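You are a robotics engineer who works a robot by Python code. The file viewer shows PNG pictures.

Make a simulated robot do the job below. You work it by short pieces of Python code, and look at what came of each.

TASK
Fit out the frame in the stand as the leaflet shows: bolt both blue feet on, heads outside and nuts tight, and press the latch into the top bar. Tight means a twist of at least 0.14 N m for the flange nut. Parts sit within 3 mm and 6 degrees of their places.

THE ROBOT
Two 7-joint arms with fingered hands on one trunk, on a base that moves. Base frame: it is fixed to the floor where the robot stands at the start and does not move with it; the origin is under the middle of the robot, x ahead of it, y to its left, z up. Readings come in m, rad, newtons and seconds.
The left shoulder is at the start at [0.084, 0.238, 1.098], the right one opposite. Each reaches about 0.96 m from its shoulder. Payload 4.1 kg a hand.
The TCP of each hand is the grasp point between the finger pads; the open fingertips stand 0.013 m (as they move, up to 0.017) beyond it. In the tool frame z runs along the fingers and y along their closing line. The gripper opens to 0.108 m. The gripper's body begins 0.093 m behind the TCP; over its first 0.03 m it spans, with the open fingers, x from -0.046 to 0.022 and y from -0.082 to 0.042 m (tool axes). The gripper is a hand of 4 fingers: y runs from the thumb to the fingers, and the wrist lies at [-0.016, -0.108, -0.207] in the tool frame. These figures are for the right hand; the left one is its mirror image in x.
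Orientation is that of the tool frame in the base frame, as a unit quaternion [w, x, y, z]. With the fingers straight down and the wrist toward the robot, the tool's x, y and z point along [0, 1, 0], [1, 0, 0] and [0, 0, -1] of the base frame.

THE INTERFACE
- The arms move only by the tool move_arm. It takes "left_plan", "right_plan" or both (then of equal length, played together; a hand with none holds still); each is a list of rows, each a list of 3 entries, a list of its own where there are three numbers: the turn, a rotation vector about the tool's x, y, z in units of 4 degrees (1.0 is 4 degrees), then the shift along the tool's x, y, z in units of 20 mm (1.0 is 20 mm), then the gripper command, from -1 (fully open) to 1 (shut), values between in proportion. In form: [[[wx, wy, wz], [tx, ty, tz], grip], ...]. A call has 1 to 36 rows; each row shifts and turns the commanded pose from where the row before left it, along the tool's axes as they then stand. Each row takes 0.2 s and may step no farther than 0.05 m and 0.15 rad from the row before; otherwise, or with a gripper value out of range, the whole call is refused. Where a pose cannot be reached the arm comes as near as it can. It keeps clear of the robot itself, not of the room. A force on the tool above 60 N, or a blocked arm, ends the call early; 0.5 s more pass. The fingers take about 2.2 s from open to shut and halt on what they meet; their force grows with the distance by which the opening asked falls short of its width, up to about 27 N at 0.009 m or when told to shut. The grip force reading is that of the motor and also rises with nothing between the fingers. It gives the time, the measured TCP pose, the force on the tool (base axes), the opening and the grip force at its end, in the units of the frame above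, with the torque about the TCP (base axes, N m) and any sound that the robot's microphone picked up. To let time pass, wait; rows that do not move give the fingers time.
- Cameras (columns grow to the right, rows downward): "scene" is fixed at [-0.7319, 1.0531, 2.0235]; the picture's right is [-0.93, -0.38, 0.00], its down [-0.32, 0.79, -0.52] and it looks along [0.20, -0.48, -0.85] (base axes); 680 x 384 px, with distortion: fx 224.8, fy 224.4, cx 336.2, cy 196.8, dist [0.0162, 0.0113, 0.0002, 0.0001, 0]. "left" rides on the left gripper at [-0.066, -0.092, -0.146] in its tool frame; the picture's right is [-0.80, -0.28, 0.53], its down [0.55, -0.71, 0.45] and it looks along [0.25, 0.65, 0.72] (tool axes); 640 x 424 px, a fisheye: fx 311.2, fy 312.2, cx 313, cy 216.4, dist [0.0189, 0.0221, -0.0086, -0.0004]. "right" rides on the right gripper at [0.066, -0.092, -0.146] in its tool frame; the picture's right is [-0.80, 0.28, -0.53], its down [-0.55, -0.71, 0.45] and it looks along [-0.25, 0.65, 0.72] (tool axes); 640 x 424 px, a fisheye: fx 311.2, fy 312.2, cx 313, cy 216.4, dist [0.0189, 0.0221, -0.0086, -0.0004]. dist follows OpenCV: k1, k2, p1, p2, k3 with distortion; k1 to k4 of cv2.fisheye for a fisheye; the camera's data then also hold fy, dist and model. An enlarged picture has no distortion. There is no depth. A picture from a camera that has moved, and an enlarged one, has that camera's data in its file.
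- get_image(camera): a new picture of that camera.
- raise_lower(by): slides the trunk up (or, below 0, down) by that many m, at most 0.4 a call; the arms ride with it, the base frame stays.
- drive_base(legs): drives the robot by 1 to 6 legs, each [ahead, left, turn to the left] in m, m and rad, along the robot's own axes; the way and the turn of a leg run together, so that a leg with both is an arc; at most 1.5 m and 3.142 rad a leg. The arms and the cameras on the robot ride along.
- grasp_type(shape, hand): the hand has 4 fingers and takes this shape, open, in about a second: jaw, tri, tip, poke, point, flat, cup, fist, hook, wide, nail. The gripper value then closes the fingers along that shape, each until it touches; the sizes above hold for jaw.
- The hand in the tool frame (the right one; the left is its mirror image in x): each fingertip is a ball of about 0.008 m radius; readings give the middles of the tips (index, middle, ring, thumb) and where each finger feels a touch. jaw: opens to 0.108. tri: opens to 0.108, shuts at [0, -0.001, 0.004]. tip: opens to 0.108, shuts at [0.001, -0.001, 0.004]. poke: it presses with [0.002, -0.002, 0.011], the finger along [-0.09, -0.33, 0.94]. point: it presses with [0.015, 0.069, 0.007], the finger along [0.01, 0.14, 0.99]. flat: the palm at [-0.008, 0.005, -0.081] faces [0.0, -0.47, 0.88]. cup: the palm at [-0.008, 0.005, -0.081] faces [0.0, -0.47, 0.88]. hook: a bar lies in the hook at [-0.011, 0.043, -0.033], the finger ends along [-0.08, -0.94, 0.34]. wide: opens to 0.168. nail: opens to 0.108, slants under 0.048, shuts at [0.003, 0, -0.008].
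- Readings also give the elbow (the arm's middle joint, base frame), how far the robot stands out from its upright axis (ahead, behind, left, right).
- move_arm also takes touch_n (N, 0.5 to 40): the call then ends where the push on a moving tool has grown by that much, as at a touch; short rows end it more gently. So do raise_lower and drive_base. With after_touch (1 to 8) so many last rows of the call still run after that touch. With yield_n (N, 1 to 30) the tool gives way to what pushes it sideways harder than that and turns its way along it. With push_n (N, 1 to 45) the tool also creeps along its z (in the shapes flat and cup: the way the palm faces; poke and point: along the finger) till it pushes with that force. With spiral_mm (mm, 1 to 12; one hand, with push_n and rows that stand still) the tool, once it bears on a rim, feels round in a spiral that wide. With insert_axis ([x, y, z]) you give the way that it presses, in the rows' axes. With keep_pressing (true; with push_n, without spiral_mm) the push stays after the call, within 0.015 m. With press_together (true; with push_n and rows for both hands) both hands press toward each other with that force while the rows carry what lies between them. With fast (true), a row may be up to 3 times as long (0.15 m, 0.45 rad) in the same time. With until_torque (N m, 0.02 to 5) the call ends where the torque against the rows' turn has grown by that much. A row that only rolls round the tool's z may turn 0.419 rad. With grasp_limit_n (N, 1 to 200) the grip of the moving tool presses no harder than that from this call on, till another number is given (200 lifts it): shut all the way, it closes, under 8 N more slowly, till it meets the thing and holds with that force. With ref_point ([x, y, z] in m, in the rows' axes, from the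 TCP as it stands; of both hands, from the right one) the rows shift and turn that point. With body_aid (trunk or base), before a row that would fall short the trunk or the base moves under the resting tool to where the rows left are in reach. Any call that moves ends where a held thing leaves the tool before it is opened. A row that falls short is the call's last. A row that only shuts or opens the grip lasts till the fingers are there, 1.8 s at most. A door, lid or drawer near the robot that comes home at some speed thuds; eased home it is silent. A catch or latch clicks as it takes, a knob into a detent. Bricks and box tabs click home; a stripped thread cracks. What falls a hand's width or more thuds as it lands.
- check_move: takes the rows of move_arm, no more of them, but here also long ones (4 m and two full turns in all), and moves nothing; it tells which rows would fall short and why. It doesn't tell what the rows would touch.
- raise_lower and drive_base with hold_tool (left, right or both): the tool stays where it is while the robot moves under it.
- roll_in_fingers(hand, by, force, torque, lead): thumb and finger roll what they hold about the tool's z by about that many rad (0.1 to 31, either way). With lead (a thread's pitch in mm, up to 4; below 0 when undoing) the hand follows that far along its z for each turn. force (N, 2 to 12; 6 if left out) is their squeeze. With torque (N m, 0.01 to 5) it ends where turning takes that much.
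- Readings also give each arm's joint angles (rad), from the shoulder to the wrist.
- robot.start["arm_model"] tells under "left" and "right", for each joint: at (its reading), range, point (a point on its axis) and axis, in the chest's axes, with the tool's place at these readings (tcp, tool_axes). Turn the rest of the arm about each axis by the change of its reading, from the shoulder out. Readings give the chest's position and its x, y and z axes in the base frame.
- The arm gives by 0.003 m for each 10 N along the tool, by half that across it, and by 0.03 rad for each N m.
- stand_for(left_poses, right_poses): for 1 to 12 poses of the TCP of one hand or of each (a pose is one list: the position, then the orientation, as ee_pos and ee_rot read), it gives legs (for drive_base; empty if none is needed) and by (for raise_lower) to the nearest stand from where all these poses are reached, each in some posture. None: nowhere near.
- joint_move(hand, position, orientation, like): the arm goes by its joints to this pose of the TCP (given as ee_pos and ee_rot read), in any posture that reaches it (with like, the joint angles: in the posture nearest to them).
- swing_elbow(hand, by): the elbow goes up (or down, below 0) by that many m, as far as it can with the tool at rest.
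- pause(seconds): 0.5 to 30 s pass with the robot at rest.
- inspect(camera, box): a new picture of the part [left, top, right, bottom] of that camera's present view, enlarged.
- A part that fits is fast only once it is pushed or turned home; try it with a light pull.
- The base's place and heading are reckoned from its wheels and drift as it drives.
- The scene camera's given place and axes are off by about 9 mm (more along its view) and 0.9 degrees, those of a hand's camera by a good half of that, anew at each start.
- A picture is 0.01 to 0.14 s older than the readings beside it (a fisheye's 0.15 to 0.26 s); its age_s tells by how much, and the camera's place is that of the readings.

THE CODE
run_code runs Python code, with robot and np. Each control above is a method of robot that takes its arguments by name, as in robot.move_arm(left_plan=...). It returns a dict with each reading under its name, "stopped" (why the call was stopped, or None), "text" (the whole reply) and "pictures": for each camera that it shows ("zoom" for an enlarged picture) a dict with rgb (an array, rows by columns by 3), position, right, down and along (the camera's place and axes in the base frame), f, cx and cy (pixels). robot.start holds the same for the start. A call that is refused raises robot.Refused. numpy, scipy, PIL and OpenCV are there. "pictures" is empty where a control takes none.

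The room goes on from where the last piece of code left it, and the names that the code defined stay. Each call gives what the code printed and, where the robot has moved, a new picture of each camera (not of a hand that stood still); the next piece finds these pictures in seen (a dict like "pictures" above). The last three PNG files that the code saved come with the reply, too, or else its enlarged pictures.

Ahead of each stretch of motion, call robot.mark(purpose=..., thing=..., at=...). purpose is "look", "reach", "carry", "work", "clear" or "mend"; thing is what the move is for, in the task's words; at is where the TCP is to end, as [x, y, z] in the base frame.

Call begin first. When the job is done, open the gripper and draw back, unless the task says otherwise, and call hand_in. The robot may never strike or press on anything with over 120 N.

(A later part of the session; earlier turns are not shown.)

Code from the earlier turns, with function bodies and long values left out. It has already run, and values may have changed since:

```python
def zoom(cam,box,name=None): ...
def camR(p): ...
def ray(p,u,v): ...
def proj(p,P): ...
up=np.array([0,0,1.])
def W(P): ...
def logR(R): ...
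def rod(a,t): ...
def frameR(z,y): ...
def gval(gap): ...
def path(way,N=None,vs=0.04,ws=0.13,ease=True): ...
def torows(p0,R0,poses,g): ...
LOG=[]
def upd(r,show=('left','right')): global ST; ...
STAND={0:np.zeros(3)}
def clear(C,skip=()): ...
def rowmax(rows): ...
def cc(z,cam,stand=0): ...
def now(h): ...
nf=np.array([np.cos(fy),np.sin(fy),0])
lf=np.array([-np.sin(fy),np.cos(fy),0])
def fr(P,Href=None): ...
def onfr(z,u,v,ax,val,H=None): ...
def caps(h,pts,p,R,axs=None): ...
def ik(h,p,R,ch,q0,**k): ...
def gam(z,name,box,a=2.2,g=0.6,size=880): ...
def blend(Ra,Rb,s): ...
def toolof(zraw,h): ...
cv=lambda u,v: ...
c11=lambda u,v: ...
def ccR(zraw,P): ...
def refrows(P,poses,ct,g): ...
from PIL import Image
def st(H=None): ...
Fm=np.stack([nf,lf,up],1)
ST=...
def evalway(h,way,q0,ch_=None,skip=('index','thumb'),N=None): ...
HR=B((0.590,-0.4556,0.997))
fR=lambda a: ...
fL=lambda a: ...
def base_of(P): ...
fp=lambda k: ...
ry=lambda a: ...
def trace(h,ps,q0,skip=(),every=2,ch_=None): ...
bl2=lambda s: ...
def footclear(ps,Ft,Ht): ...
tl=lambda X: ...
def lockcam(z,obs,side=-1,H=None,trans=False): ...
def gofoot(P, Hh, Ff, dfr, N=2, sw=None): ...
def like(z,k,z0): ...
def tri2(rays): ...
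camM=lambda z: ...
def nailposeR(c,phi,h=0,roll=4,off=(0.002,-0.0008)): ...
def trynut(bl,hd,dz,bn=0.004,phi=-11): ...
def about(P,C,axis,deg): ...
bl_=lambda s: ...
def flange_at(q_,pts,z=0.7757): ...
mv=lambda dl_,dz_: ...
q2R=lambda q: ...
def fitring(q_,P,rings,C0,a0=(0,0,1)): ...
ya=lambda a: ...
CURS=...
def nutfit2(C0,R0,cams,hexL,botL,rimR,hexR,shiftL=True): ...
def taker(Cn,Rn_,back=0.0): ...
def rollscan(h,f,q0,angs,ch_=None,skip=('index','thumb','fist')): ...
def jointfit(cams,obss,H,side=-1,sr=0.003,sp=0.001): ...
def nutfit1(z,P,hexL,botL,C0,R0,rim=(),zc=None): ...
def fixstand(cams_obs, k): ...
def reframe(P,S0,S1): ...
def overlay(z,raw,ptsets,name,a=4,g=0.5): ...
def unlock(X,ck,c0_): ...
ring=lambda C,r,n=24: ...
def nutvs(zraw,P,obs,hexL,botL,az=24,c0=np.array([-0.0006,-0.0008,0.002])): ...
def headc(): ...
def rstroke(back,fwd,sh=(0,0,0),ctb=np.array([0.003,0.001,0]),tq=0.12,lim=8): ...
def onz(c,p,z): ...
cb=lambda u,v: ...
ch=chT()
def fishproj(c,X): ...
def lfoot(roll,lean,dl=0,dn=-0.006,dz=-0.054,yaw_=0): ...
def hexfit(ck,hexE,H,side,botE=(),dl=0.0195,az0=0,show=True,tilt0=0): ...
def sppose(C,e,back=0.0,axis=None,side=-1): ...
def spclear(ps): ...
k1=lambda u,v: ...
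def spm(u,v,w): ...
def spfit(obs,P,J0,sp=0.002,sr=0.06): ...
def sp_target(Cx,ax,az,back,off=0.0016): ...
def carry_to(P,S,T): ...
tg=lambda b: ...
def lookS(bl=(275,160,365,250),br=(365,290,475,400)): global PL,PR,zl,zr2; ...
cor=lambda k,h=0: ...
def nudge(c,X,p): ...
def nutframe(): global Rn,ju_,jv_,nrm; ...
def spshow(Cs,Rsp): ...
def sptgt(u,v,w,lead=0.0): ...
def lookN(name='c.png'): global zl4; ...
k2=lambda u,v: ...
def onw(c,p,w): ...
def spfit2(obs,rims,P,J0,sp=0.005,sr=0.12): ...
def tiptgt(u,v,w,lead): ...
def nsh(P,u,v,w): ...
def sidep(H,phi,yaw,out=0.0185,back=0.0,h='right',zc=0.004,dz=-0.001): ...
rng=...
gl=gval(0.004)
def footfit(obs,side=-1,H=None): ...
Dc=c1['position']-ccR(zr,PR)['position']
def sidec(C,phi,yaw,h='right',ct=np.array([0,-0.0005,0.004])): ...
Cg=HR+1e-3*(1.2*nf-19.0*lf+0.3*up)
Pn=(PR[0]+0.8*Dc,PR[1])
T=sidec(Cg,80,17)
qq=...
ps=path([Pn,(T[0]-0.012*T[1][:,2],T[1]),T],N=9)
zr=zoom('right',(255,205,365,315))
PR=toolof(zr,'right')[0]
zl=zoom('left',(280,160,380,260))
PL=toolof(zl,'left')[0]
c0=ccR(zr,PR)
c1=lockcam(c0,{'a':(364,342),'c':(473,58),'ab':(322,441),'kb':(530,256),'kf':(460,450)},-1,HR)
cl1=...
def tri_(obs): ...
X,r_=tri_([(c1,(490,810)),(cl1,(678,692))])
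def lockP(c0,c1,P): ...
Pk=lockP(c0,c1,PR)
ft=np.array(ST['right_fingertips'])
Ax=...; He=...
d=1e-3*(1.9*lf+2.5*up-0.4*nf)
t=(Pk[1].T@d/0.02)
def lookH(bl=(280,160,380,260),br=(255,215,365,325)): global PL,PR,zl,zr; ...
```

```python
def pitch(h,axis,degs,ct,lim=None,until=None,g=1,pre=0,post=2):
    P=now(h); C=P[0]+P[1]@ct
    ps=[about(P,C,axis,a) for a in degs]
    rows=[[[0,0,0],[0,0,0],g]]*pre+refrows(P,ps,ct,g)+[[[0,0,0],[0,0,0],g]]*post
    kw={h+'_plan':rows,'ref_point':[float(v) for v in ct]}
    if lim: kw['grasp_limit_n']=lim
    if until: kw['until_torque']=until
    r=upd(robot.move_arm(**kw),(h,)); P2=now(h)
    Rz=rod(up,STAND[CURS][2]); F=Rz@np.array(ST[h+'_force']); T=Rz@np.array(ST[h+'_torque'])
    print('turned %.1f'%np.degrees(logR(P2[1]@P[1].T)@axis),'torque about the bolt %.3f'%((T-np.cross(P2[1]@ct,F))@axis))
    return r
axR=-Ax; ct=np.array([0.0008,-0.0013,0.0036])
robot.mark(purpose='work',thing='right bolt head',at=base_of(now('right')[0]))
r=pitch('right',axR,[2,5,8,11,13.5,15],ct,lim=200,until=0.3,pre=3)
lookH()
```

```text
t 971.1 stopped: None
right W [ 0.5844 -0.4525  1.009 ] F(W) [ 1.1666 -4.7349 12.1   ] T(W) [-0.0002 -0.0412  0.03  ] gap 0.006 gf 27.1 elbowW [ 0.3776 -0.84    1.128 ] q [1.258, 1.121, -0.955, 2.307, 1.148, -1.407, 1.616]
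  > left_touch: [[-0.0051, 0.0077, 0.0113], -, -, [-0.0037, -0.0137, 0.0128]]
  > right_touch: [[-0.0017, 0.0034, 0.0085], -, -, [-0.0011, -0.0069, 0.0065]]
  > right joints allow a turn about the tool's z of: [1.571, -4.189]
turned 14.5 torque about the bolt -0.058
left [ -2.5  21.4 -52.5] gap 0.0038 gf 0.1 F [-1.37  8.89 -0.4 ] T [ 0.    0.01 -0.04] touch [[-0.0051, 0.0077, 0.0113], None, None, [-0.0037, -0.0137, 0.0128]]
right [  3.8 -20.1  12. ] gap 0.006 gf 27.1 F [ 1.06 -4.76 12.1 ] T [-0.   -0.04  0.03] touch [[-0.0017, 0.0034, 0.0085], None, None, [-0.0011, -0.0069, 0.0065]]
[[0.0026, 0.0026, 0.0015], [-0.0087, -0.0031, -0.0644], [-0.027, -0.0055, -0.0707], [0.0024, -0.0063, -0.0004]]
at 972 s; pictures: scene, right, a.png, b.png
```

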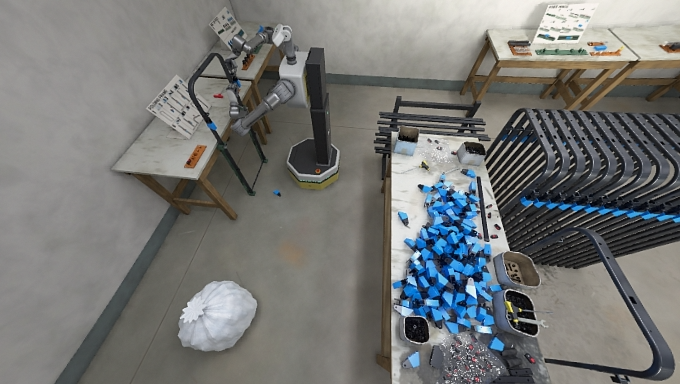

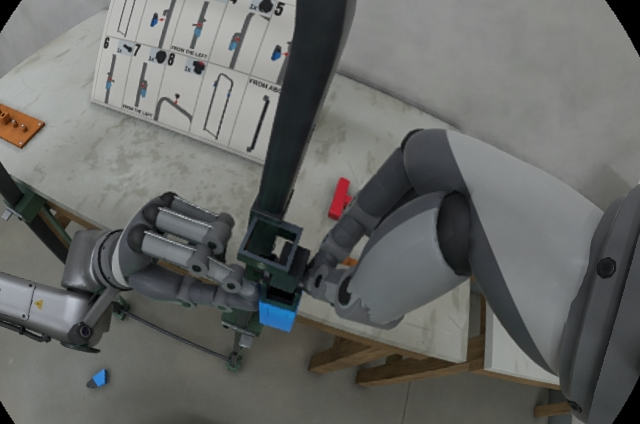

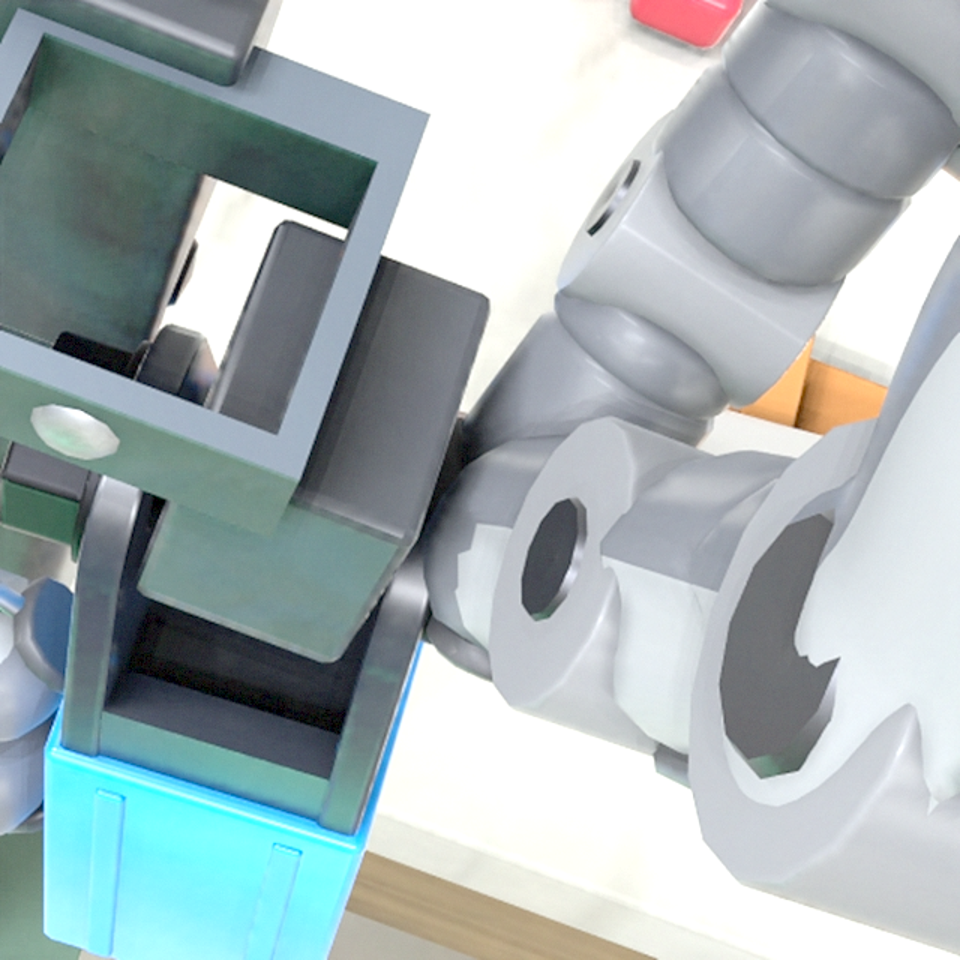

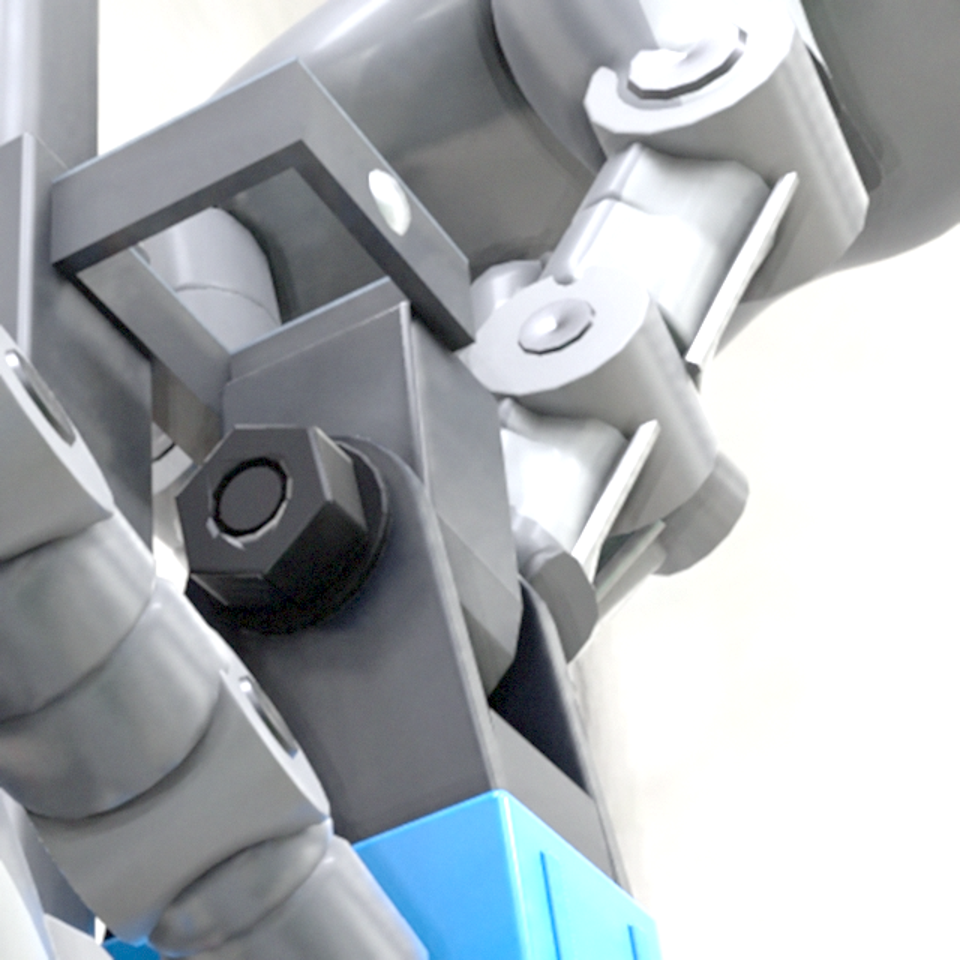

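```python
for i,L in enumerate(LOG):
    tx=L.get('text','')
    ls=[ln for ln in tx.split('\n') if ('roll' in ln or 'torque' in ln.lower() and not ln.startswith(('left_','right_')))]
    if ls or (L.get('stopped') and 'torque' in str(L.get('stopped'))):
        print(i,L.get('t'),L.get('stopped'),'|',' / '.join(ls)[:330],'| T',np.round(W(L['left_torque']),2),np.round(W(L['right_torque']),2))
```

```text
109 325.7 the grip shut on nothing | fingers rolled: 2.81 | T [ 0.   -0.03  0.02] [0.   0.01 0.02]
at 972 s; pictures: none, as the robot has not moved
```

```python
ims=[]
for k in ['zl4','z5','zr5','zl5','zr6','zGrip','zKeyB','zKeyC','zKey1']:
    z_=globals()[k]; a=z_['rgb'].astype(float)/255; a=np.clip(a*(2.0 if 'Key' not in k else 1.3),0,1)**0.65
    im=Image.fromarray((a*255).astype(np.uint8)).resize((600,600)); ims.append(im)
M=Image.new('RGB',(1800,1800))
for i,im in enumerate(ims): M.paste(im,(600*(i%3),600*(i//3)))
M.save('a.png')
import linecache
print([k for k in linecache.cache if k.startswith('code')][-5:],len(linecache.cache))
```

```text
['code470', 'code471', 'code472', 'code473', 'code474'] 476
at 972 s; pictures: a.png
```

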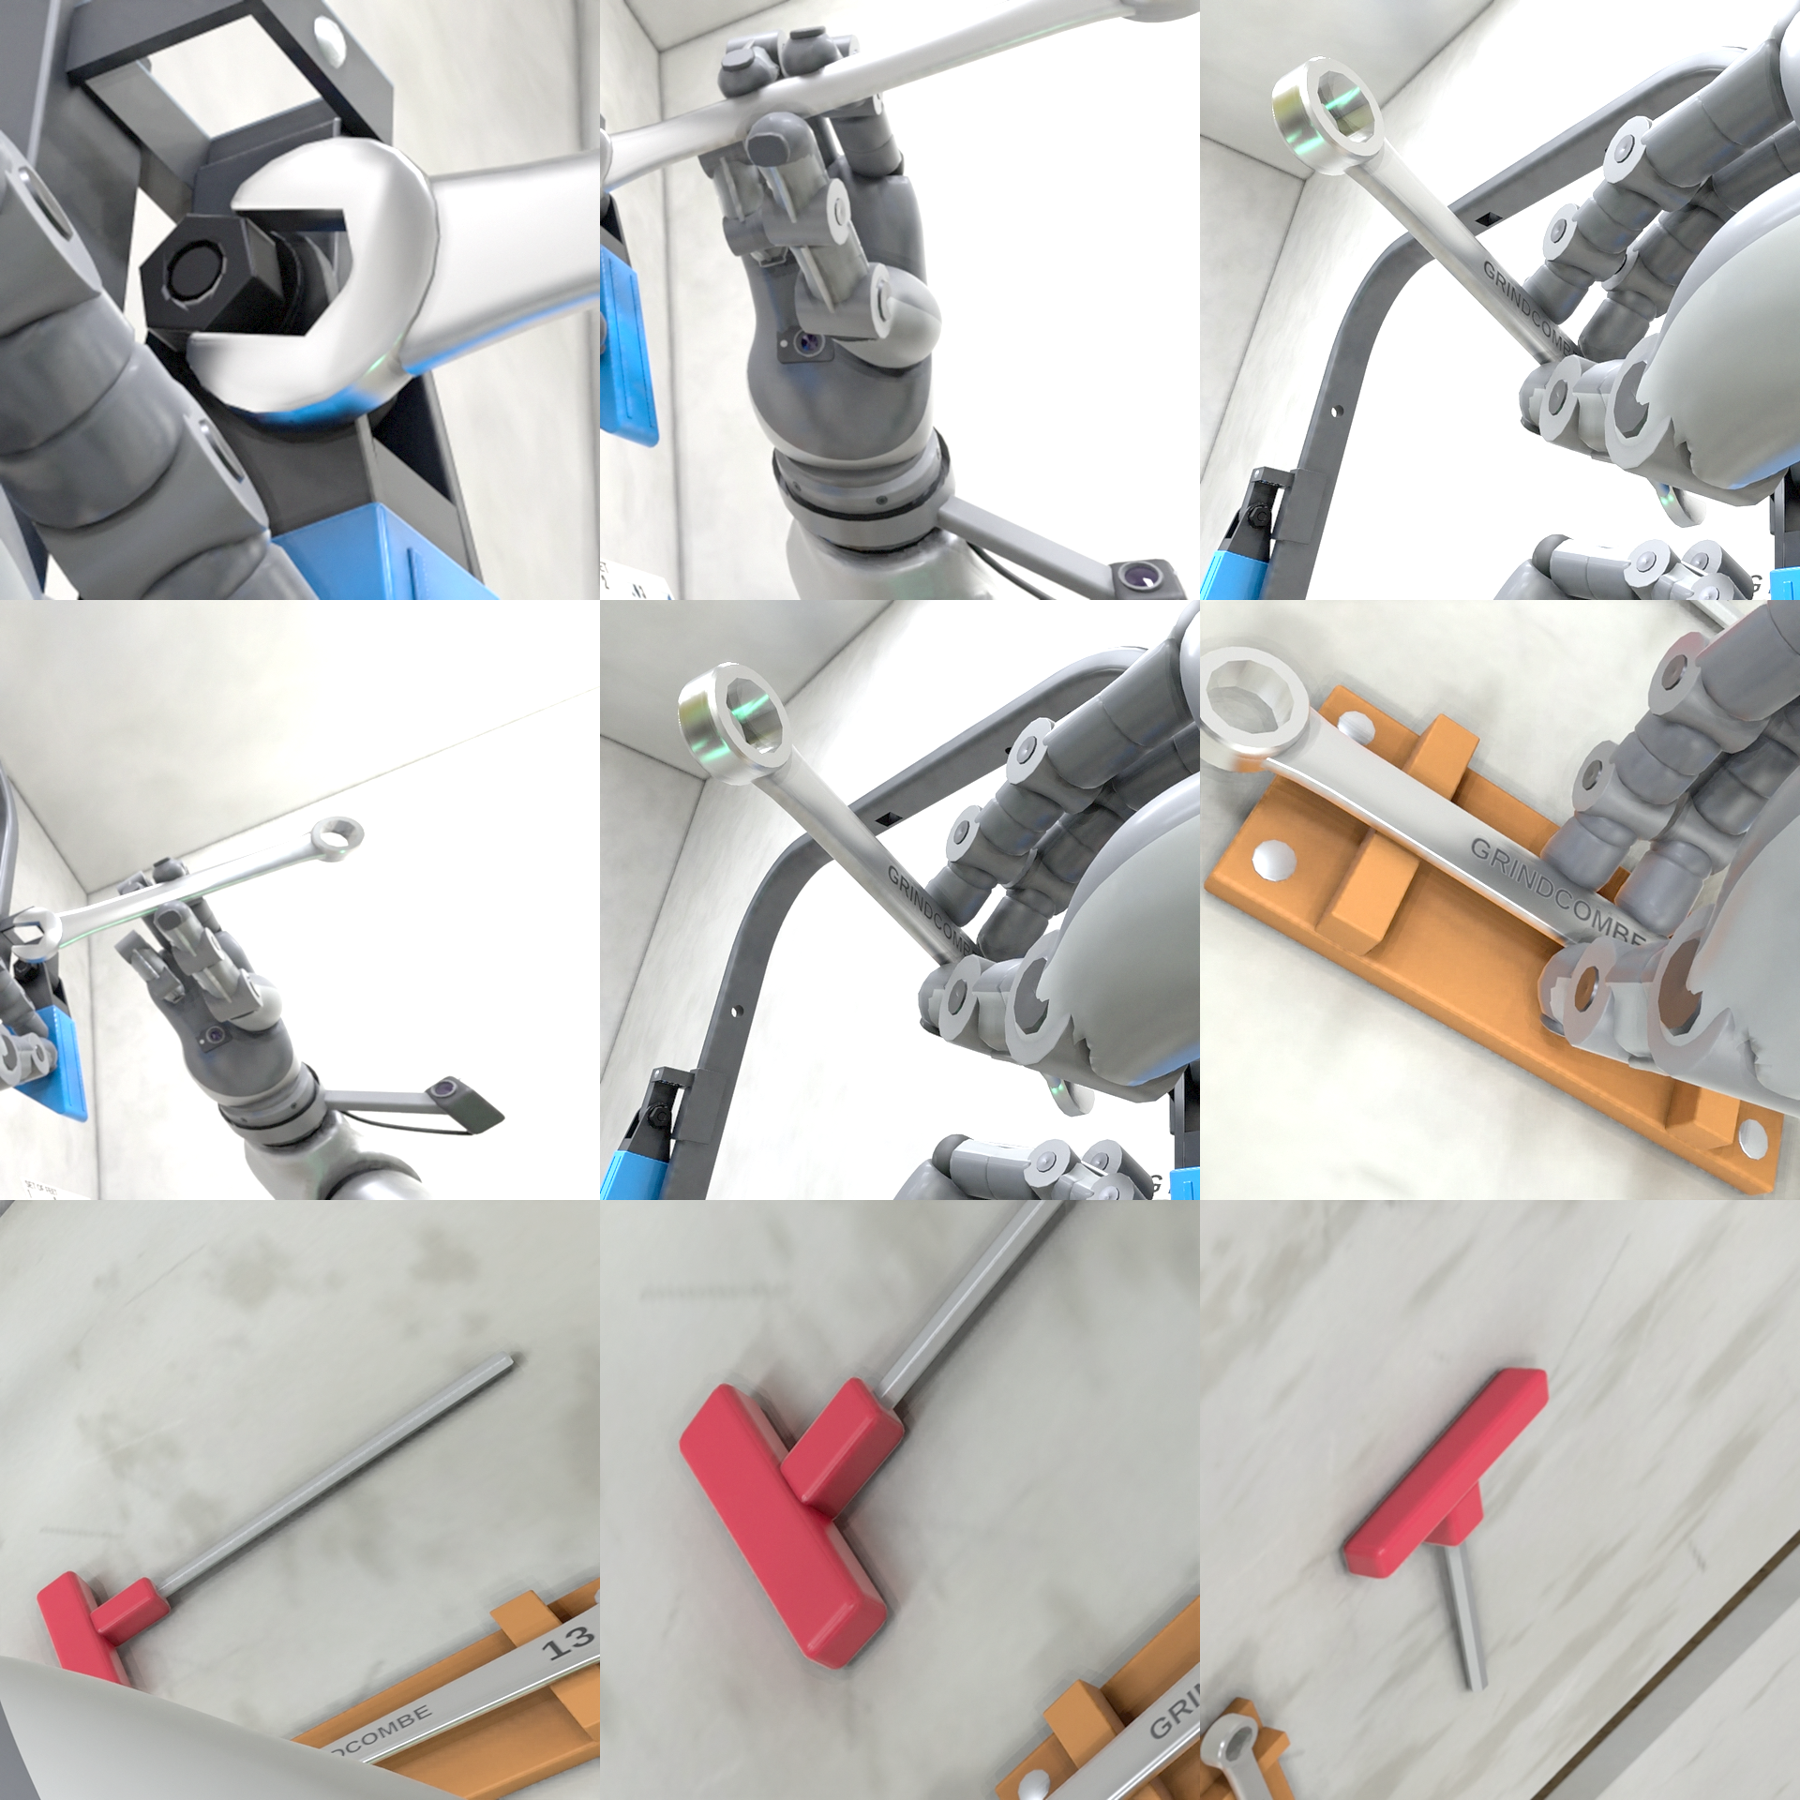

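```python
src={k:''.join(v[2]) for k,v in linecache.cache.items() if k.startswith('code') and len(v)==4}
for k,s in src.items():
    if 'roll_in_fingers' in s and k!='code475': print(k,s[:900]); print('---')
print(LOG[109]['text'])
print(LOG[108]['text'])
```

```text
code236 
r=upd(robot.roll_in_fingers(hand='left',by=6.3,force=6))
print(ST['left_fingertips'],ST['right_fingertips']); normals('right')
print({k_:v for k_,v in r.items() if 'roll' in k_})
look2(bl=(270,225,370,325),br=(285,238,355,308))

---
t: 325.7
left_ee_pos: [0.5385, 0.2209, 0.9964]
left_ee_rot: [0.252, 0.373, -0.573, 0.685]
left_force: [-0.1, 0.6, -1.8]
left_mean force: [-0.14, -0.21, -0.63]
left_torque: [0.01, -0.03, 0.02]
left_finger_gap: 0.0002
left_grip_force: 5.6
left_shape: nail
left_fingertips: [[-0.0028, 0.0057, -0.0075], [0.0085, -0.0038, -0.0516], [0.0269, -0.0073, -0.0613], [-0.0026, -0.0079, -0.0089]]
left_joint angles: [1.18, 0.384, -0.634, 1.164, -0.941, 1.508, -0.185]
left_elbow: [0.3003, 0.582, 0.9093]
right_ee_pos: [0.5485, 0.1697, 0.9951]
right_ee_rot: [-0.068, -0.065, 0.677, 0.73]
right_force: [-1.8, -0.8, 1.4]
right_mean force: [-1.92, -0.32, 0.28]
right_torque: [0.0, 0.01, 0.02]
right_finger_gap: 0.0046
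right_grip_force: 2.2
right_shape: tip
right_fingertips: [[0.0014, 0.009, 0.0047], [-0.0085, -0.0035, -0.057], [-0.0269, -0.0067, -0.065], [-0.0002, -0.0121, 0.0024]]
right_touch: [[-0.0016, 0.0047, 0.0053], -, -, [-0.0011, -0.0056, 0.004]]
right_joint angles: [0.543, 0.817, -0.522, 1.651, 0.175, 1.007, 1.225]
right_elbow: [0.3235, -0.209, 0.8013]
trunk travel left (down, up): [-0.516, 0.424]
robot x, y, heading: [-0.0675, 0.1903, 0.254]
stands out: [0.766, 0.289, 0.368, 0.574]
chest position: [-0.0634, 0.192, 1.01]
chest axes: [[0.9678, 0.2519, -0.0042], [-0.2519, 0.9678, 0.001], [0.0043, 0.0001, 1.0]]
fingers rolled: 2.81
strokes: 2
stopped: the grip shut on nothing
t: 312.9
left_ee_pos: [0.5401, 0.2191, 0.9976]
left_ee_rot: [0.722, 0.681, 0.041, 0.118]
left_force: [-1.1, 3.4, 1.5]
left_mean force: [-0.76, 3.81, 1.14]
left_torque: [-0.02, 0.0, -0.01]
left_finger_gap: 0.0045
left_grip_force: 5.5
left_shape: nail
left_fingertips: [[-0.0026, 0.0085, -0.0065], [0.0093, -0.0026, -0.0614], [0.0264, -0.0051, -0.0693], [-0.0013, -0.012, -0.0092]]
left_touch: [[-0.0049, 0.0065, 0.0005], -, -, [-0.0018, -0.0069, -0.0005]]
left_joint angles: [0.764, 0.145, -0.541, 1.37, -0.349, 0.883, 1.26]
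left_elbow: [0.225, 0.5162, 0.7541]
right_ee_pos: [0.5483, 0.1701, 0.9949]
right_ee_rot: [-0.069, -0.067, 0.677, 0.729]
right_force: [-2.2, -1.8, 2.3]
right_mean force: [-2.66, -1.41, 1.05]
right_torque: [0.04, -0.06, -0.01]
right_finger_gap: 0.0069
right_grip_force: 2.8
right_shape: tip
right_fingertips: [[0.0014, 0.009, 0.0047], [-0.0085, -0.0035, -0.057], [-0.0269, -0.0067, -0.065], [-0.0002, -0.0121, 0.0024]]
right_touch: [[-0.0034, 0.0063, 0.0062], -, -, [-0.0016, -0.0045, 0.0036]]
right_joint angles: [0.545, 0.815, -0.522, 1.648, 0.175, 1.009, 1.225]
right_elbow: [0.3235, -0.209, 0.8013]
left joints allow a turn about the tool's z of: [6.283, -4.363]
right joints allow a turn about the tool's z of: [4.189, -5.236]
trunk travel left (down, up): [-0.517, 0.423]
robot x, y, heading: [-0.0676, 0.1903, 0.254]
stands out: [0.676, 0.289, 0.318, 0.573]
chest position: [-0.065, 0.1919, 1.0089]
chest axes: [[0.9678, 0.2518, -0.0035], [-0.2518, 0.9678, 0.0008], [0.0036, 0.0001, 1.0]]
at 972 s; pictures: none, as the robot has not moved
```

```python
def row(i,h):
    L=LOG[i]
    if h+'_ee_pos' not in L: return None
    from scipy.spatial.transform import Rotation as Ro
    qv=L[h+'_ee_rot']; R=Ro.from_quat([qv[1],qv[2],qv[3],qv[0]]).as_matrix()
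    ft=np.array(L[h+'_fingertips']); T=R.T@np.array(L[h+'_torque']); F=R.T@np.array(L[h+'_force'])
    return '%s gf %4.1f d %.1f dx %.1f Tz %.2f Fz %.1f q7 %.2f'%(h[0],L[h+'_grip_force'],np.linalg.norm(ft[0]-ft[3])*1000,(ft[0]-ft[3])[0]*1000,T[2],F[2],L[h+'_joint angles'][6])
print(len(LOG))
for i,L in enumerate(LOG):
    if 'left_torque' in L and L.get('t',0)>430:
        out=[row(i,h) for h in ('left','right') if L.get(h+'_touch') and L[h+'_grip_force']>3]
        if out: print(i,L['t'],' | '.join(out),L.get('stopped') or '')
```

```text
1 Tz -0.02 Fz -15.3 q7 1.30 
148 446.7 r gf  5.2 d 21.0 dx -0.1 Tz -0.00 Fz -4.3 q7 1.31 
150 449.7 r gf 16.7 d 13.5 dx 1.6 Tz 0.03 Fz -8.0 q7 1.31 
151 451.4 l gf  6.2 d 16.6 dx -1.4 Tz 0.01 Fz -0.8 q7 2.83 stopped in row 3 (right hand): the held thing left the tool; the commanded pose is now the measured one
152 453.8 l gf  9.7 d 21.6 dx -1.8 Tz -0.01 Fz -1.8 q7 2.83 
153 455.2 l gf 21.4 d 20.8 dx -2.1 Tz -0.02 Fz -2.3 q7 2.62 
154 456.7 l gf 13.5 d 21.6 dx -2.9 Tz -0.02 Fz -0.5 q7 2.81 
155 458.9 l gf 26.8 d 21.3 dx -1.9 Tz -0.05 Fz -0.7 q7 2.81 stopped in row 8 (right hand): the force on the tool changed by as much as was asked; the commanded pose now lies on the row's line, as far along as the tool got
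156 460.1 l gf 27.5 d 19.4 dx -1.2 Tz -0.08 Fz -2.8 q7 2.81 
157 463.5 l gf 27.4 d 17.8 dx 0.4 Tz -0.10 Fz -0.8 q7 1.66 
161 468.6 l gf  5.2 d 23.2 dx -8.9 Tz -0.01 Fz -1.1 q7 1.60 stopped in row 4 (left hand): the force on the tool changed by as much as was asked; the commanded pose now lies on the row's line, as far along as the tool got
163 472.2 l gf 26.4 d 9.2 dx -7.6 Tz 0.00 Fz -6.7 q7 1.60 
169 483.0 l gf 11.5 d 20.7 dx -1.0 Tz -0.04 Fz -2.4 q7 1.60 
170 484.1 l gf 20.6 d 21.2 dx -0.8 Tz 0.05 Fz -3.2 q7 1.46 
171 485.0 l gf 27.4 d 20.8 dx 0.5 Tz -0.03 Fz -5.4 q7 1.33 
172 486.1 l gf 26.9 d 20.8 dx 0.7 Tz -0.06 Fz -6.0 q7 1.20 
173 487.0 l gf 27.1 d 18.0 dx -0.4 Tz -0.11 Fz -5.6 q7 1.07 
179 502.2 r gf  4.8 d 21.7 dx 9.3 Tz 0.01 Fz 0.3 q7 1.17 
180 507.9 r gf  5.9 d 17.1 dx 9.3 Tz -0.05 Fz 0.9 q7 1.20 
181 511.5 r gf  6.2 d 17.1 dx 9.3 Tz -0.02 Fz 0.1 q7 1.20 
182 512.4 r gf  5.9 d 17.1 dx 9.3 Tz -0.01 Fz -0.7 q7 1.20 
183 516.9 r gf  6.0 d 17.1 dx 9.3 Tz -0.01 Fz 0.2 q7 1.20 
184 519.8 l gf  9.8 d 50.1 dx -3.3 Tz -0.02 Fz 0.1 q7 1.50 | r gf  5.8 d 17.1 dx 9.3 Tz 0.03 Fz 0.4 q7 1.20 
185 526.3 l gf  9.4 d 50.1 dx -3.3 Tz -0.00 Fz -0.2 q7 -0.97 | r gf  5.9 d 13.0 dx 8.1 Tz -0.03 Fz 1.1 q7 1.21 
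186 528.6 l gf 10.3 d 50.1 dx -3.3 Tz -0.01 Fz 0.5 q7 -1.04 | r gf  5.7 d 13.0 dx 8.1 Tz -0.00 Fz -0.2 q7 1.21 
187 536.0 l gf 10.2 d 50.1 dx -3.3 Tz -0.02 Fz -0.8 q7 -1.04 | r gf  4.1 d 13.0 dx 8.1 Tz -0.03 Fz 0.6 q7 1.28 
188 545.2 l gf 10.3 d 50.6 dx -1.6 Tz 0.02 Fz -0.4 q7 -1.04 | r gf  4.3 d 13.0 dx 8.1 Tz 0.01 Fz 0.0 q7 1.28 
189 549.3 l gf  9.4 d 52.0 dx -1.2 Tz -0.02 Fz -0.0 q7 -1.04 
190 555.1 l gf  9.8 d 49.8 dx -1.8 Tz -0.01 Fz -0.9 q7 -1.04 stopped in row 8 (right hand): the force on the tool changed by as much as was asked; the commanded pose now lies on the row's line, as far along as the tool got
191 559.8 l gf 10.2 d 49.8 dx -1.8 Tz -0.04 Fz 0.0 q7 -1.04 
192 561.1 l gf  9.9 d 49.8 dx -1.8 Tz -0.01 Fz 0.5 q7 -1.04 stopped in row 3 (right hand): the force on the tool changed by as much as was asked; the commanded pose now lies on the row's line, as far along as the tool got
193 566.6 l gf 10.4 d 49.8 dx -1.8 Tz -0.02 Fz 0.7 q7 -1.04 stopped in row 5 (right hand): the force on the tool changed by as much as was asked; the commanded pose now lies on the row's line, as far along as the tool got
200 595.3 r gf  4.8 d 24.4 dx 3.3 Tz -0.00 Fz -4.1 q7 1.18 
201 596.5 r gf  5.2 d 23.0 dx 0.2 Tz 0.01 Fz 0.2 q7 1.16 
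202 601.1 r gf  4.8 d 20.5 dx 1.4 Tz -0.00 Fz 1.0 q7 1.62 
203 604.0 r gf  4.5 d 20.5 dx 1.4 Tz -0.01 Fz -0.4 q7 1.62 
204 607.4 r gf  5.0 d 20.5 dx 1.4 Tz 0.02 Fz 0.1 q7 1.62 
205 609.1 r gf  4.9 d 20.5 dx 1.4 Tz 0.03 Fz -1.4 q7 1.62 
206 611.4 l gf  5.3 d 25.0 dx -1.1 Tz -0.01 Fz -0.5 q7 0.30 | r gf  5.6 d 20.5 dx 1.4 Tz -0.02 Fz 0.2 q7 1.62 
209 618.1 l gf  3.3 d 26.7 dx -0.7 Tz 0.00 Fz -0.5 q7 0.35 | r gf  7.6 d 12.4 dx -0.3 Tz 0.04 Fz -1.0 q7 1.35 
210 623.6 r gf  3.8 d 21.6 dx 0.0 Tz 0.01 Fz -2.2 q7 1.35 
211 632.2 l gf  3.7 d 25.9 dx -0.4 Tz 0.03 Fz -0.6 q7 0.35 | r gf  7.5 d 19.9 dx 0.9 Tz 0.04 Fz -1.0 q7 1.35 stopped in row 5 (left hand): the force on the tool changed by as much as was asked; the commanded pose now lies on the row's line, as far along as the tool got
212 637.3 l gf  3.9 d 25.9 dx -0.4 Tz 0.02 Fz -0.3 q7 0.35 | r gf  4.8 d 19.9 dx 0.9 Tz -0.02 Fz -0.8 q7 1.35 stopped in row 4 (left hand): the force on the tool changed by as much as was asked; the commanded pose now lies on the row's line, as far along as the tool got
213 642.0 l gf  3.7 d 25.9 dx -0.7 Tz -0.01 Fz -3.1 q7 0.35 | r gf  7.6 d 21.2 dx 1.4 Tz 0.00 Fz -1.8 q7 1.35 
214 644.3 l gf  4.5 d 25.9 dx -0.7 Tz -0.03 Fz -1.8 q7 0.35 | r gf  3.7 d 20.2 dx 1.8 Tz 0.01 Fz -0.3 q7 2.29 
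215 658.3 l gf  4.4 d 25.9 dx -0.7 Tz 0.00 Fz -1.5 q7 0.35 
216 667.1 l gf  4.3 d 25.9 dx -0.7 Tz -0.05 Fz -2.4 q7 0.35 | r gf  4.0 d 21.4 dx 1.5 Tz 0.02 Fz -2.0 q7 -2.01 
217 671.4 l gf  3.8 d 25.9 dx -0.7 Tz -0.00 Fz -0.4 q7 0.34 | r gf  7.5 d 18.7 dx 1.2 Tz -0.05 Fz -2.3 q7 2.43 
218 676.2 l gf  4.3 d 26.3 dx -1.1 Tz -0.02 Fz -2.3 q7 0.34 | r gf  7.7 d 19.9 dx 1.6 Tz -0.00 Fz -1.7 q7 2.42 
219 683.2 l gf  4.3 d 25.1 dx -0.7 Tz -0.01 Fz -2.1 q7 0.34 | r gf  7.9 d 20.9 dx 0.6 Tz 0.02 Fz -2.0 q7 -2.00 
220 687.6 l gf  4.0 d 25.1 dx -0.7 Tz -0.04 Fz -4.5 q7 0.34 | r gf  7.6 d 20.9 dx 1.2 Tz -0.04 Fz -1.4 q7 2.40 
221 701.6 l gf  4.1 d 18.0 dx -1.1 Tz -0.02 Fz -3.4 q7 0.34 | r gf  8.7 d 22.4 dx 2.2 Tz -0.01 Fz -1.2 q7 -2.01 
222 705.9 l gf  4.2 d 17.1 dx -2.1 Tz -0.01 Fz -4.2 q7 0.34 | r gf  8.4 d 20.4 dx 0.2 Tz -0.03 Fz -1.6 q7 2.40 
223 711.4 l gf  5.2 d 16.3 dx -1.0 Tz -0.02 Fz -11.8 q7 0.34 | r gf  7.9 d 20.8 dx 0.2 Tz 0.01 Fz -6.7 q7 2.40 
224 717.4 l gf  5.0 d 16.3 dx -1.0 Tz -0.02 Fz -12.6 q7 0.34 
225 723.1 l gf  4.0 d 16.3 dx -1.0 Tz 0.01 Fz -13.3 q7 0.34 | r gf  5.4 d 22.4 dx 0.5 Tz -0.00 Fz -1.9 q7 -2.01 
226 727.4 l gf  4.9 d 15.7 dx -0.8 Tz -0.02 Fz -12.0 q7 0.34 | r gf  8.8 d 19.6 dx 0.8 Tz -0.03 Fz -1.2 q7 2.37 
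227 738.2 l gf  4.9 d 16.6 dx -0.5 Tz -0.00 Fz -12.7 q7 0.34 | r gf  4.7 d 20.9 dx 1.2 Tz -0.05 Fz -2.9 q7 -2.00 
228 742.4 l gf  5.4 d 16.0 dx -0.2 Tz -0.03 Fz -13.1 q7 0.34 | r gf  9.1 d 21.9 dx 1.1 Tz -0.02 Fz -1.1 q7 2.40 
233 770.7 r gf  9.0 d 26.7 dx 10.0 Tz 0.02 Fz -0.3 q7 1.41 
234 771.7 r gf  8.8 d 26.7 dx 10.0 Tz 0.01 Fz 1.1 q7 1.40 
235 777.1 r gf  9.3 d 26.7 dx 9.6 Tz 0.01 Fz 0.4 q7 1.12 
236 779.0 l gf  6.9 d 12.2 dx -0.5 Tz 0.02 Fz -15.3 q7 0.45 | r gf  9.0 d 26.1 dx 8.5 Tz 0.01 Fz 0.3 q7 1.12 
237 785.9 l gf  4.7 d 13.0 dx -1.5 Tz 0.01 Fz -15.3 q7 0.45 | r gf  9.0 d 26.1 dx 8.5 Tz 0.02 Fz 0.3 q7 1.05 
238 788.7 l gf  5.2 d 13.0 dx -1.5 Tz 0.02 Fz -14.7 q7 0.45 | r gf  8.7 d 26.1 dx 8.5 Tz -0.03 Fz 0.5 q7 1.04 stopped in row 5 (right hand): the force on the tool changed by as much as was asked; the commanded pose now lies on the row's line, as far along as the tool got
239 794.5 r gf  9.5 d 26.7 dx 9.1 Tz 0.00 Fz -0.4 q7 1.04 stopped in row 5 (right hand): the force on the tool changed by as much as was asked; the commanded pose now lies on the row's line, as far along as the tool got
240 803.3 r gf 12.4 d 27.2 dx 10.2 Tz 0.01 Fz 0.4 q7 1.04 
241 820.7 r gf 13.0 d 27.3 dx 9.8 Tz 0.09 Fz 0.6 q7 1.08 
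242 825.6 r gf 12.8 d 27.3 dx 9.8 Tz 0.08 Fz -0.3 q7 1.08 
243 827.0 r gf 13.5 d 27.0 dx 9.4 Tz 0.00 Fz 0.2 q7 1.07 
244 833.0 r gf 13.2 d 25.6 dx 9.8 Tz 0.00 Fz -0.4 q7 1.08 
245 836.0 r gf 13.0 d 26.2 dx 9.4 Tz 0.02 Fz 0.8 q7 1.08 
246 845.5 r gf 13.0 d 26.8 dx 9.2 Tz 0.04 Fz 0.7 q7 1.08 
247 852.2 r gf 13.2 d 26.9 dx 9.4 Tz 0.02 Fz 0.3 q7 1.06 
248 854.2 r gf 13.0 d 27.3 dx 9.2 Tz -0.03 Fz -0.0 q7 1.05 
249 860.7 r gf 17.7 d 25.7 dx 10.2 Tz 0.03 Fz 0.1 q7 1.16 
250 867.0 r gf 18.0 d 25.7 dx 10.2 Tz 0.03 Fz 0.2 q7 1.13 
251 873.1 r gf 18.3 d 25.7 dx 10.2 Tz 0.00 Fz -1.3 q7 1.14 
252 882.4 r gf 18.5 d 26.1 dx 8.8 Tz -0.05 Fz 0.1 q7 1.14 
253 892.0 r gf 18.1 d 26.1 dx 10.8 Tz -0.05 Fz -0.9 q7 1.03 
254 901.6 r gf 17.8 d 25.2 dx 8.3 Tz -0.01 Fz 0.5 q7 1.24 
255 903.6 r gf  9.4 d 26.0 dx 10.0 Tz -0.02 Fz 0.4 q7 1.24 
256 909.8 r gf  8.2 d 25.5 dx 8.3 Tz -0.01 Fz 0.5 q7 1.24 
257 924.6 r gf  8.1 d 25.9 dx 8.8 Tz 0.02 Fz 0.6 q7 1.19 
264 963.9 r gf  8.6 d 23.4 dx 1.4 Tz -0.06 Fz -1.5 q7 1.68 
265 971.1 r gf 27.1 d 9.1 dx 0.2 Tz -0.04 Fz -13.0 q7 1.62
at 972 s; pictures: none, as the robot has not moved
```

```python
def axp(H,roll,h_,side=-1,ax=None,dz=-0.001,dn=0.0):
    """hand along the bolt; h_: ball middles this far outside the hole's middle"""
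    z=-side*lf if ax is None else ax
    R=frameR(z,up*np.cos(np.radians(roll))+nf*np.sin(np.radians(roll)))
    return H+dz*up+dn*nf-h_*z-R@np.array([0,-0.0008,0.0036]),R
qq=np.array(ST['right_joint angles'])
for roll in (120,90,60,30,0,-30,-60):
    p,R=axp(HR,roll,0.019); qq,e,pts=ik('right',p,R,ch,qq,it=80,wpost=0.03); qq,e,pts=ik('right',p,R,ch,qq,it=10)
    print(roll,round(e,4),qq.round(2),'m %.2f'%np.minimum(qq-rng[:,0],rng[:,1]-qq).min(),W(pts[3]).round(2),clear(caps('right',pts,p,R),('index','thumb')))
def lstop(dn=0.0,dl=0.0,dz=-0.070):
    R=frameR(-lf*np.cos(np.radians(15))+nf*np.sin(np.radians(15)),up*np.cos(np.radians(-5))+nf*np.sin(np.radians(-5)))
    return HR+(-0.0138-0.0075+dn)*nf+dl*lf+dz*up-R@np.array([0,-0.0125,0.0035]),R
PLn=now('left'); TL=lstop()
wayL=[PLn,(PLn[0]+0.006*lf-0.002*nf,PLn[1]),lstop(-0.012,0.024),lstop(-0.012,0.004),TL]
psL=evalway('left',wayL,ST['left_joint angles'],N=12)
```

```text
120 0.0 [ 0.49  1.13 -0.55  2.29  1.15 -0.51  2.13] m 0.23 [ 0.24 -0.92  0.97] (np.float64(0.034), 'fist', 'headR')
90 0.0 [ 0.36  1.01 -0.55  2.22  0.84 -0.2   1.8 ] m 0.29 [ 0.22 -0.9   0.92] (np.float64(0.033), 'fist', 'headR')
60 0.0 [ 0.38  0.97 -0.67  2.06  0.65  0.26  1.49] m 0.45 [ 0.23 -0.89  0.9 ] (np.float64(0.034), 'fist', 'headR')
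30 0.0 [ 0.46  0.89 -0.75  1.82  0.41  0.71  1.29] m 0.69 [ 0.26 -0.86  0.89] (np.float64(0.034), 'fist', 'headR')
0 0.0 [ 0.57  0.81 -0.78  1.56  0.21  1.12  1.05] m 0.89 [ 0.3  -0.83  0.89] (np.float64(0.033), 'fist', 'headR')
-30 0.0 [ 0.71  0.76 -0.81  1.34  0.04  1.46  0.74] m 0.55 [ 0.34 -0.81  0.91] (np.float64(0.034), 'fist', 'headR')
-60 0.0 [ 0.83  0.76 -0.85  1.21 -0.15  1.69  0.35] m 0.32 [ 0.37 -0.8   0.94] (np.float64(0.034), 'fist', 'headR')
left 12 err 0.000 margin 0.71 [ 0.69  0.61 -1.17  1.8   0.68  0.74  0.14] clear (np.float64(0.018), 'fist', 'legR') 11 qend [ 0.7   0.55 -1.15  1.74  0.65  0.72  0.15] elbow [0.34 0.03 0.86]
at 976 s; pictures: none, as the robot has not moved
```

```python
P0=now('right'); P0=(P0[0]+P0[1][:,2]*0.0036,P0[1])
TR=axp(HR,65,0.031)
mid=(HR-0.030*lf+0.020*up,blend(P0[1],TR[1],0.4))
wayR=[P0,(P0[0]-0.006*P0[1][:,2]-0.002*lf,P0[1]),mid,TR]
psR=evalway('right',wayR,ST['right_joint angles'],N=13)
print([fr(p+R@np.array([0,0,0.004]),HR).round(0).tolist() for p,R in psR])
psL=evalway('left',wayL,ST['left_joint angles'],N=13)
g0=gval(0.020)
rowsR=[[[0,0,0],[0,0,0],g0]]+torows(*P0,psR,g0)
rowsL=[[[0,0,0],[0,0,0],gval(0.010)]]+torows(*PLn,psL,gval(0.010))
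print(rowmax(rowsR),rowmax(rowsL))
robot.mark(purpose='mend',thing='right bolt head',at=base_of(TR[0]))
upd(robot.move_arm(left_plan=rowsL,right_plan=rowsR))
lookH(bl=(250,170,400,320),br=(240,200,360,320))
```

```text
right 13 err 0.000 margin 0.15 [ 0.83  1.26 -0.72  2.36  0.96 -0.83  1.6 ] clear (np.float64(0.039), 'palm', 'legR') 0 qend [ 0.39  1.04 -0.67  2.11  0.83  0.22  1.43] elbow [ 0.22 -0.9   0.93]
[[4.0, -22.0, 10.0], [3.0, -23.0, 12.0], [2.0, -24.0, 14.0], [1.0, -26.0, 15.0], [1.0, -26.0, 16.0], [0.0, -27.0, 15.0], [0.0, -28.0, 13.0], [0.0, -28.0, 11.0], [1.0, -29.0, 8.0], [1.0, -29.0, 6.0], [1.0, -30.0, 3.0], [1.0, -30.0, 1.0], [1.0, -31.0, -1.0]]
left 13 err 0.000 margin 0.71 [ 0.68  0.61 -1.16  1.8   0.66  0.73  0.14] clear (np.float64(0.018), 'fist', 'legR') 12 qend [ 0.69  0.54 -1.14  1.74  0.63  0.72  0.16] elbow [0.34 0.03 0.86]
(np.float64(0.11620492174221679), np.float64(0.005982337081602201)) (np.float64(0.047405589262963226), np.float64(0.009381046260607125))
t 983.4 stopped: None
left W [ 0.5556 -0.4351  0.9395] F(W) [0.3895 0.3135 0.3   ] T(W) [ 0.0097 -0.0025 -0.01  ] gap 0.0091 gf 0.1 elbowW [0.3441 0.0602 0.898 ] q [0.817, 0.611, -1.299, 1.799, 0.878, 0.796, -0.031]
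right W [ 0.5802 -0.4648  0.9929] F(W) [ 0.0684 -0.9462 -0.7   ] T(W) [-0.0048  0.0219  0.    ] gap 0.0192 gf 0.0 elbowW [ 0.2227 -0.8917  0.9174] q [0.365, 1.023, -0.646, 2.128, 0.81, 0.187, 1.44]
  > left joints allow a turn about the tool's z of: [6.109, -1.571]
  > right joints allow a turn about the tool's z of: [3.316, -6.109]
left [-24.6  -2.1 -57.5] gap 0.0091 gf 0.1 F [0.4 0.3 0.3] T [ 0.01 -0.   -0.01] touch None
right [ -0.7 -32.3  -4.1] gap 0.0192 gf 0.0 F [ 0.05 -0.95 -0.7 ] T [-0.    0.02  0.  ] touch None
[[0.0002, 0.0175, 0.0041], [-0.009, -0.0037, -0.0519], [-0.0274, -0.0069, -0.0605], [-0.0013, -0.0186, 0.0036]]
at 984 s; pictures: scene, right, left, a.png, b.png
```

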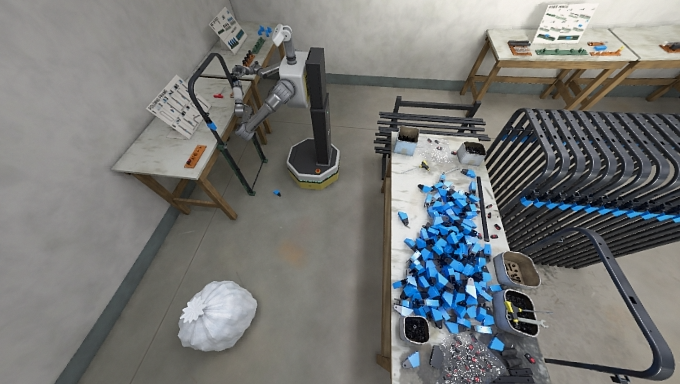

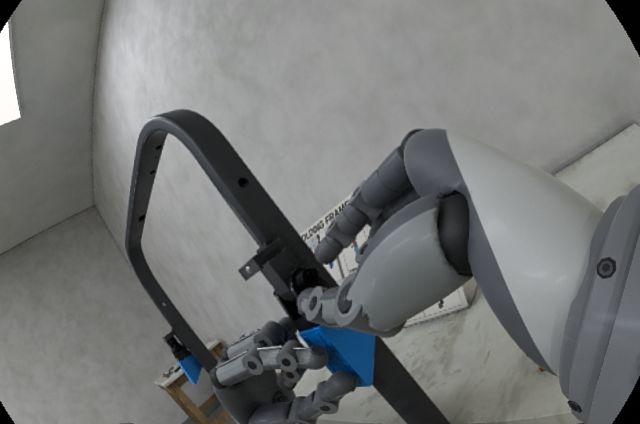

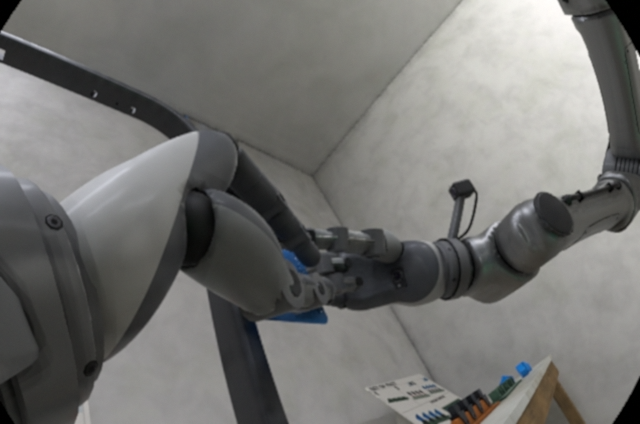

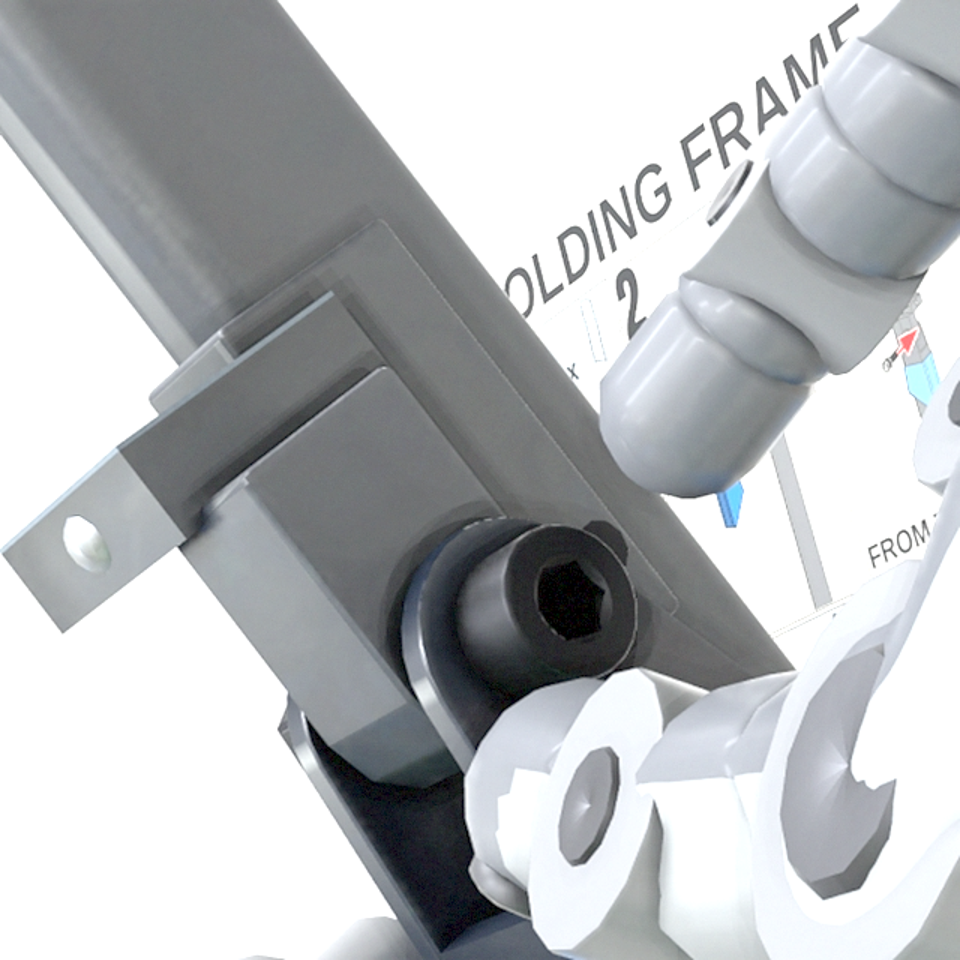

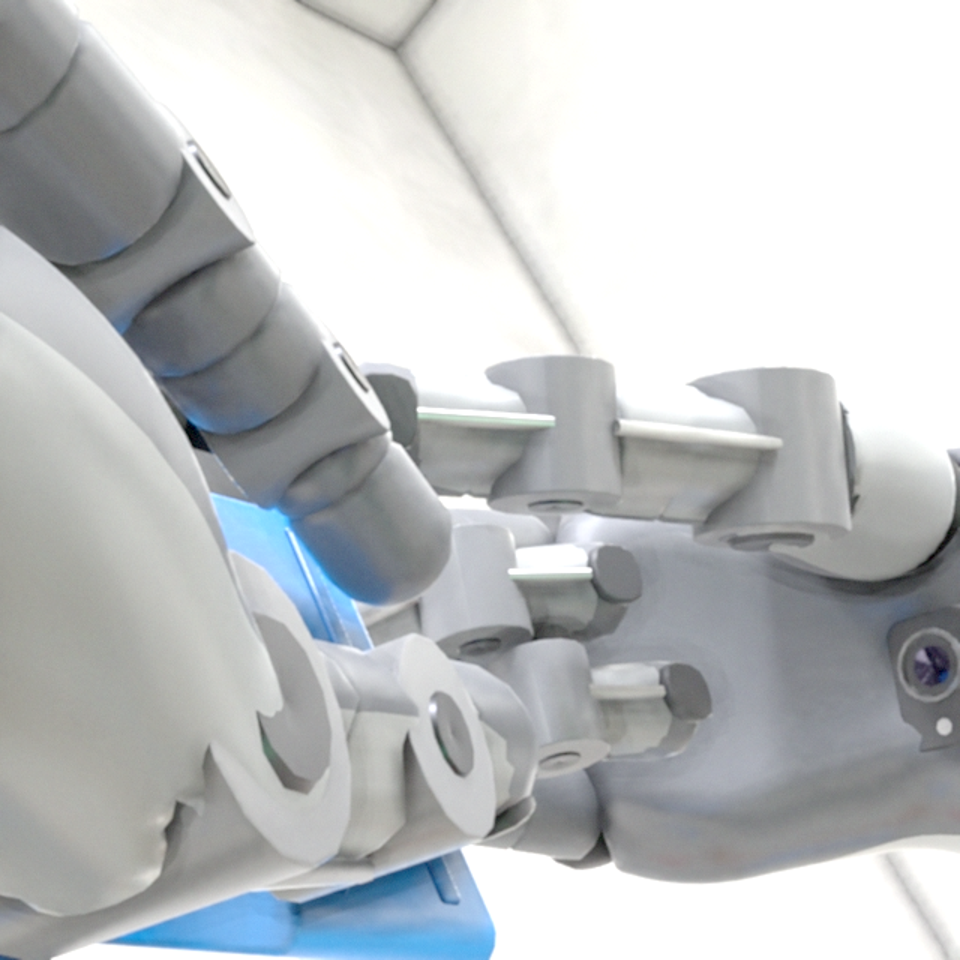

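```python
c0=ccR(zr,PR)
c1=lockcam(c0,{'a':(119,447),'c':(333,293),'b':(3,551),'ab':(181,543),'bb':(63,632),'kb':(385,368),'kf':(246,474),'stb':(385,220)},-1,HR)
Pk=lockP(c0,c1,PR)
He=HR+Fm@(onfr(c1,*cv(572,600),1,-20.2,HR)*1e-3); print('head end',fr(He,HR),'in tool',(Pk[1].T@(He-Pk[0])*1000).round(1),'TCP',fr(Pk[0],HR))
zS0=zoom('right',(292,255,332,295)); gam(zS0,'a.png',[0,0,640,640],a=5,g=0.55,size=960)
zq=zoom('right',(250,280,400,424)); gam(zq,'b.png',[0,0,640,640],a=2.2,g=0.6,size=960)
```

```text
res [0.24 0.2  0.17 0.76 0.14 0.11 0.35 0.48] rot [ 0.22 -0.09  0.16] shift [ 2.4 -0.1  0.6]
head end [  0.6 -20.2  -1.1] in tool [ 1.5  1.2 12.2] TCP [  0.1 -32.5  -2.9]
at 988 s; pictures: a.png, b.png
```

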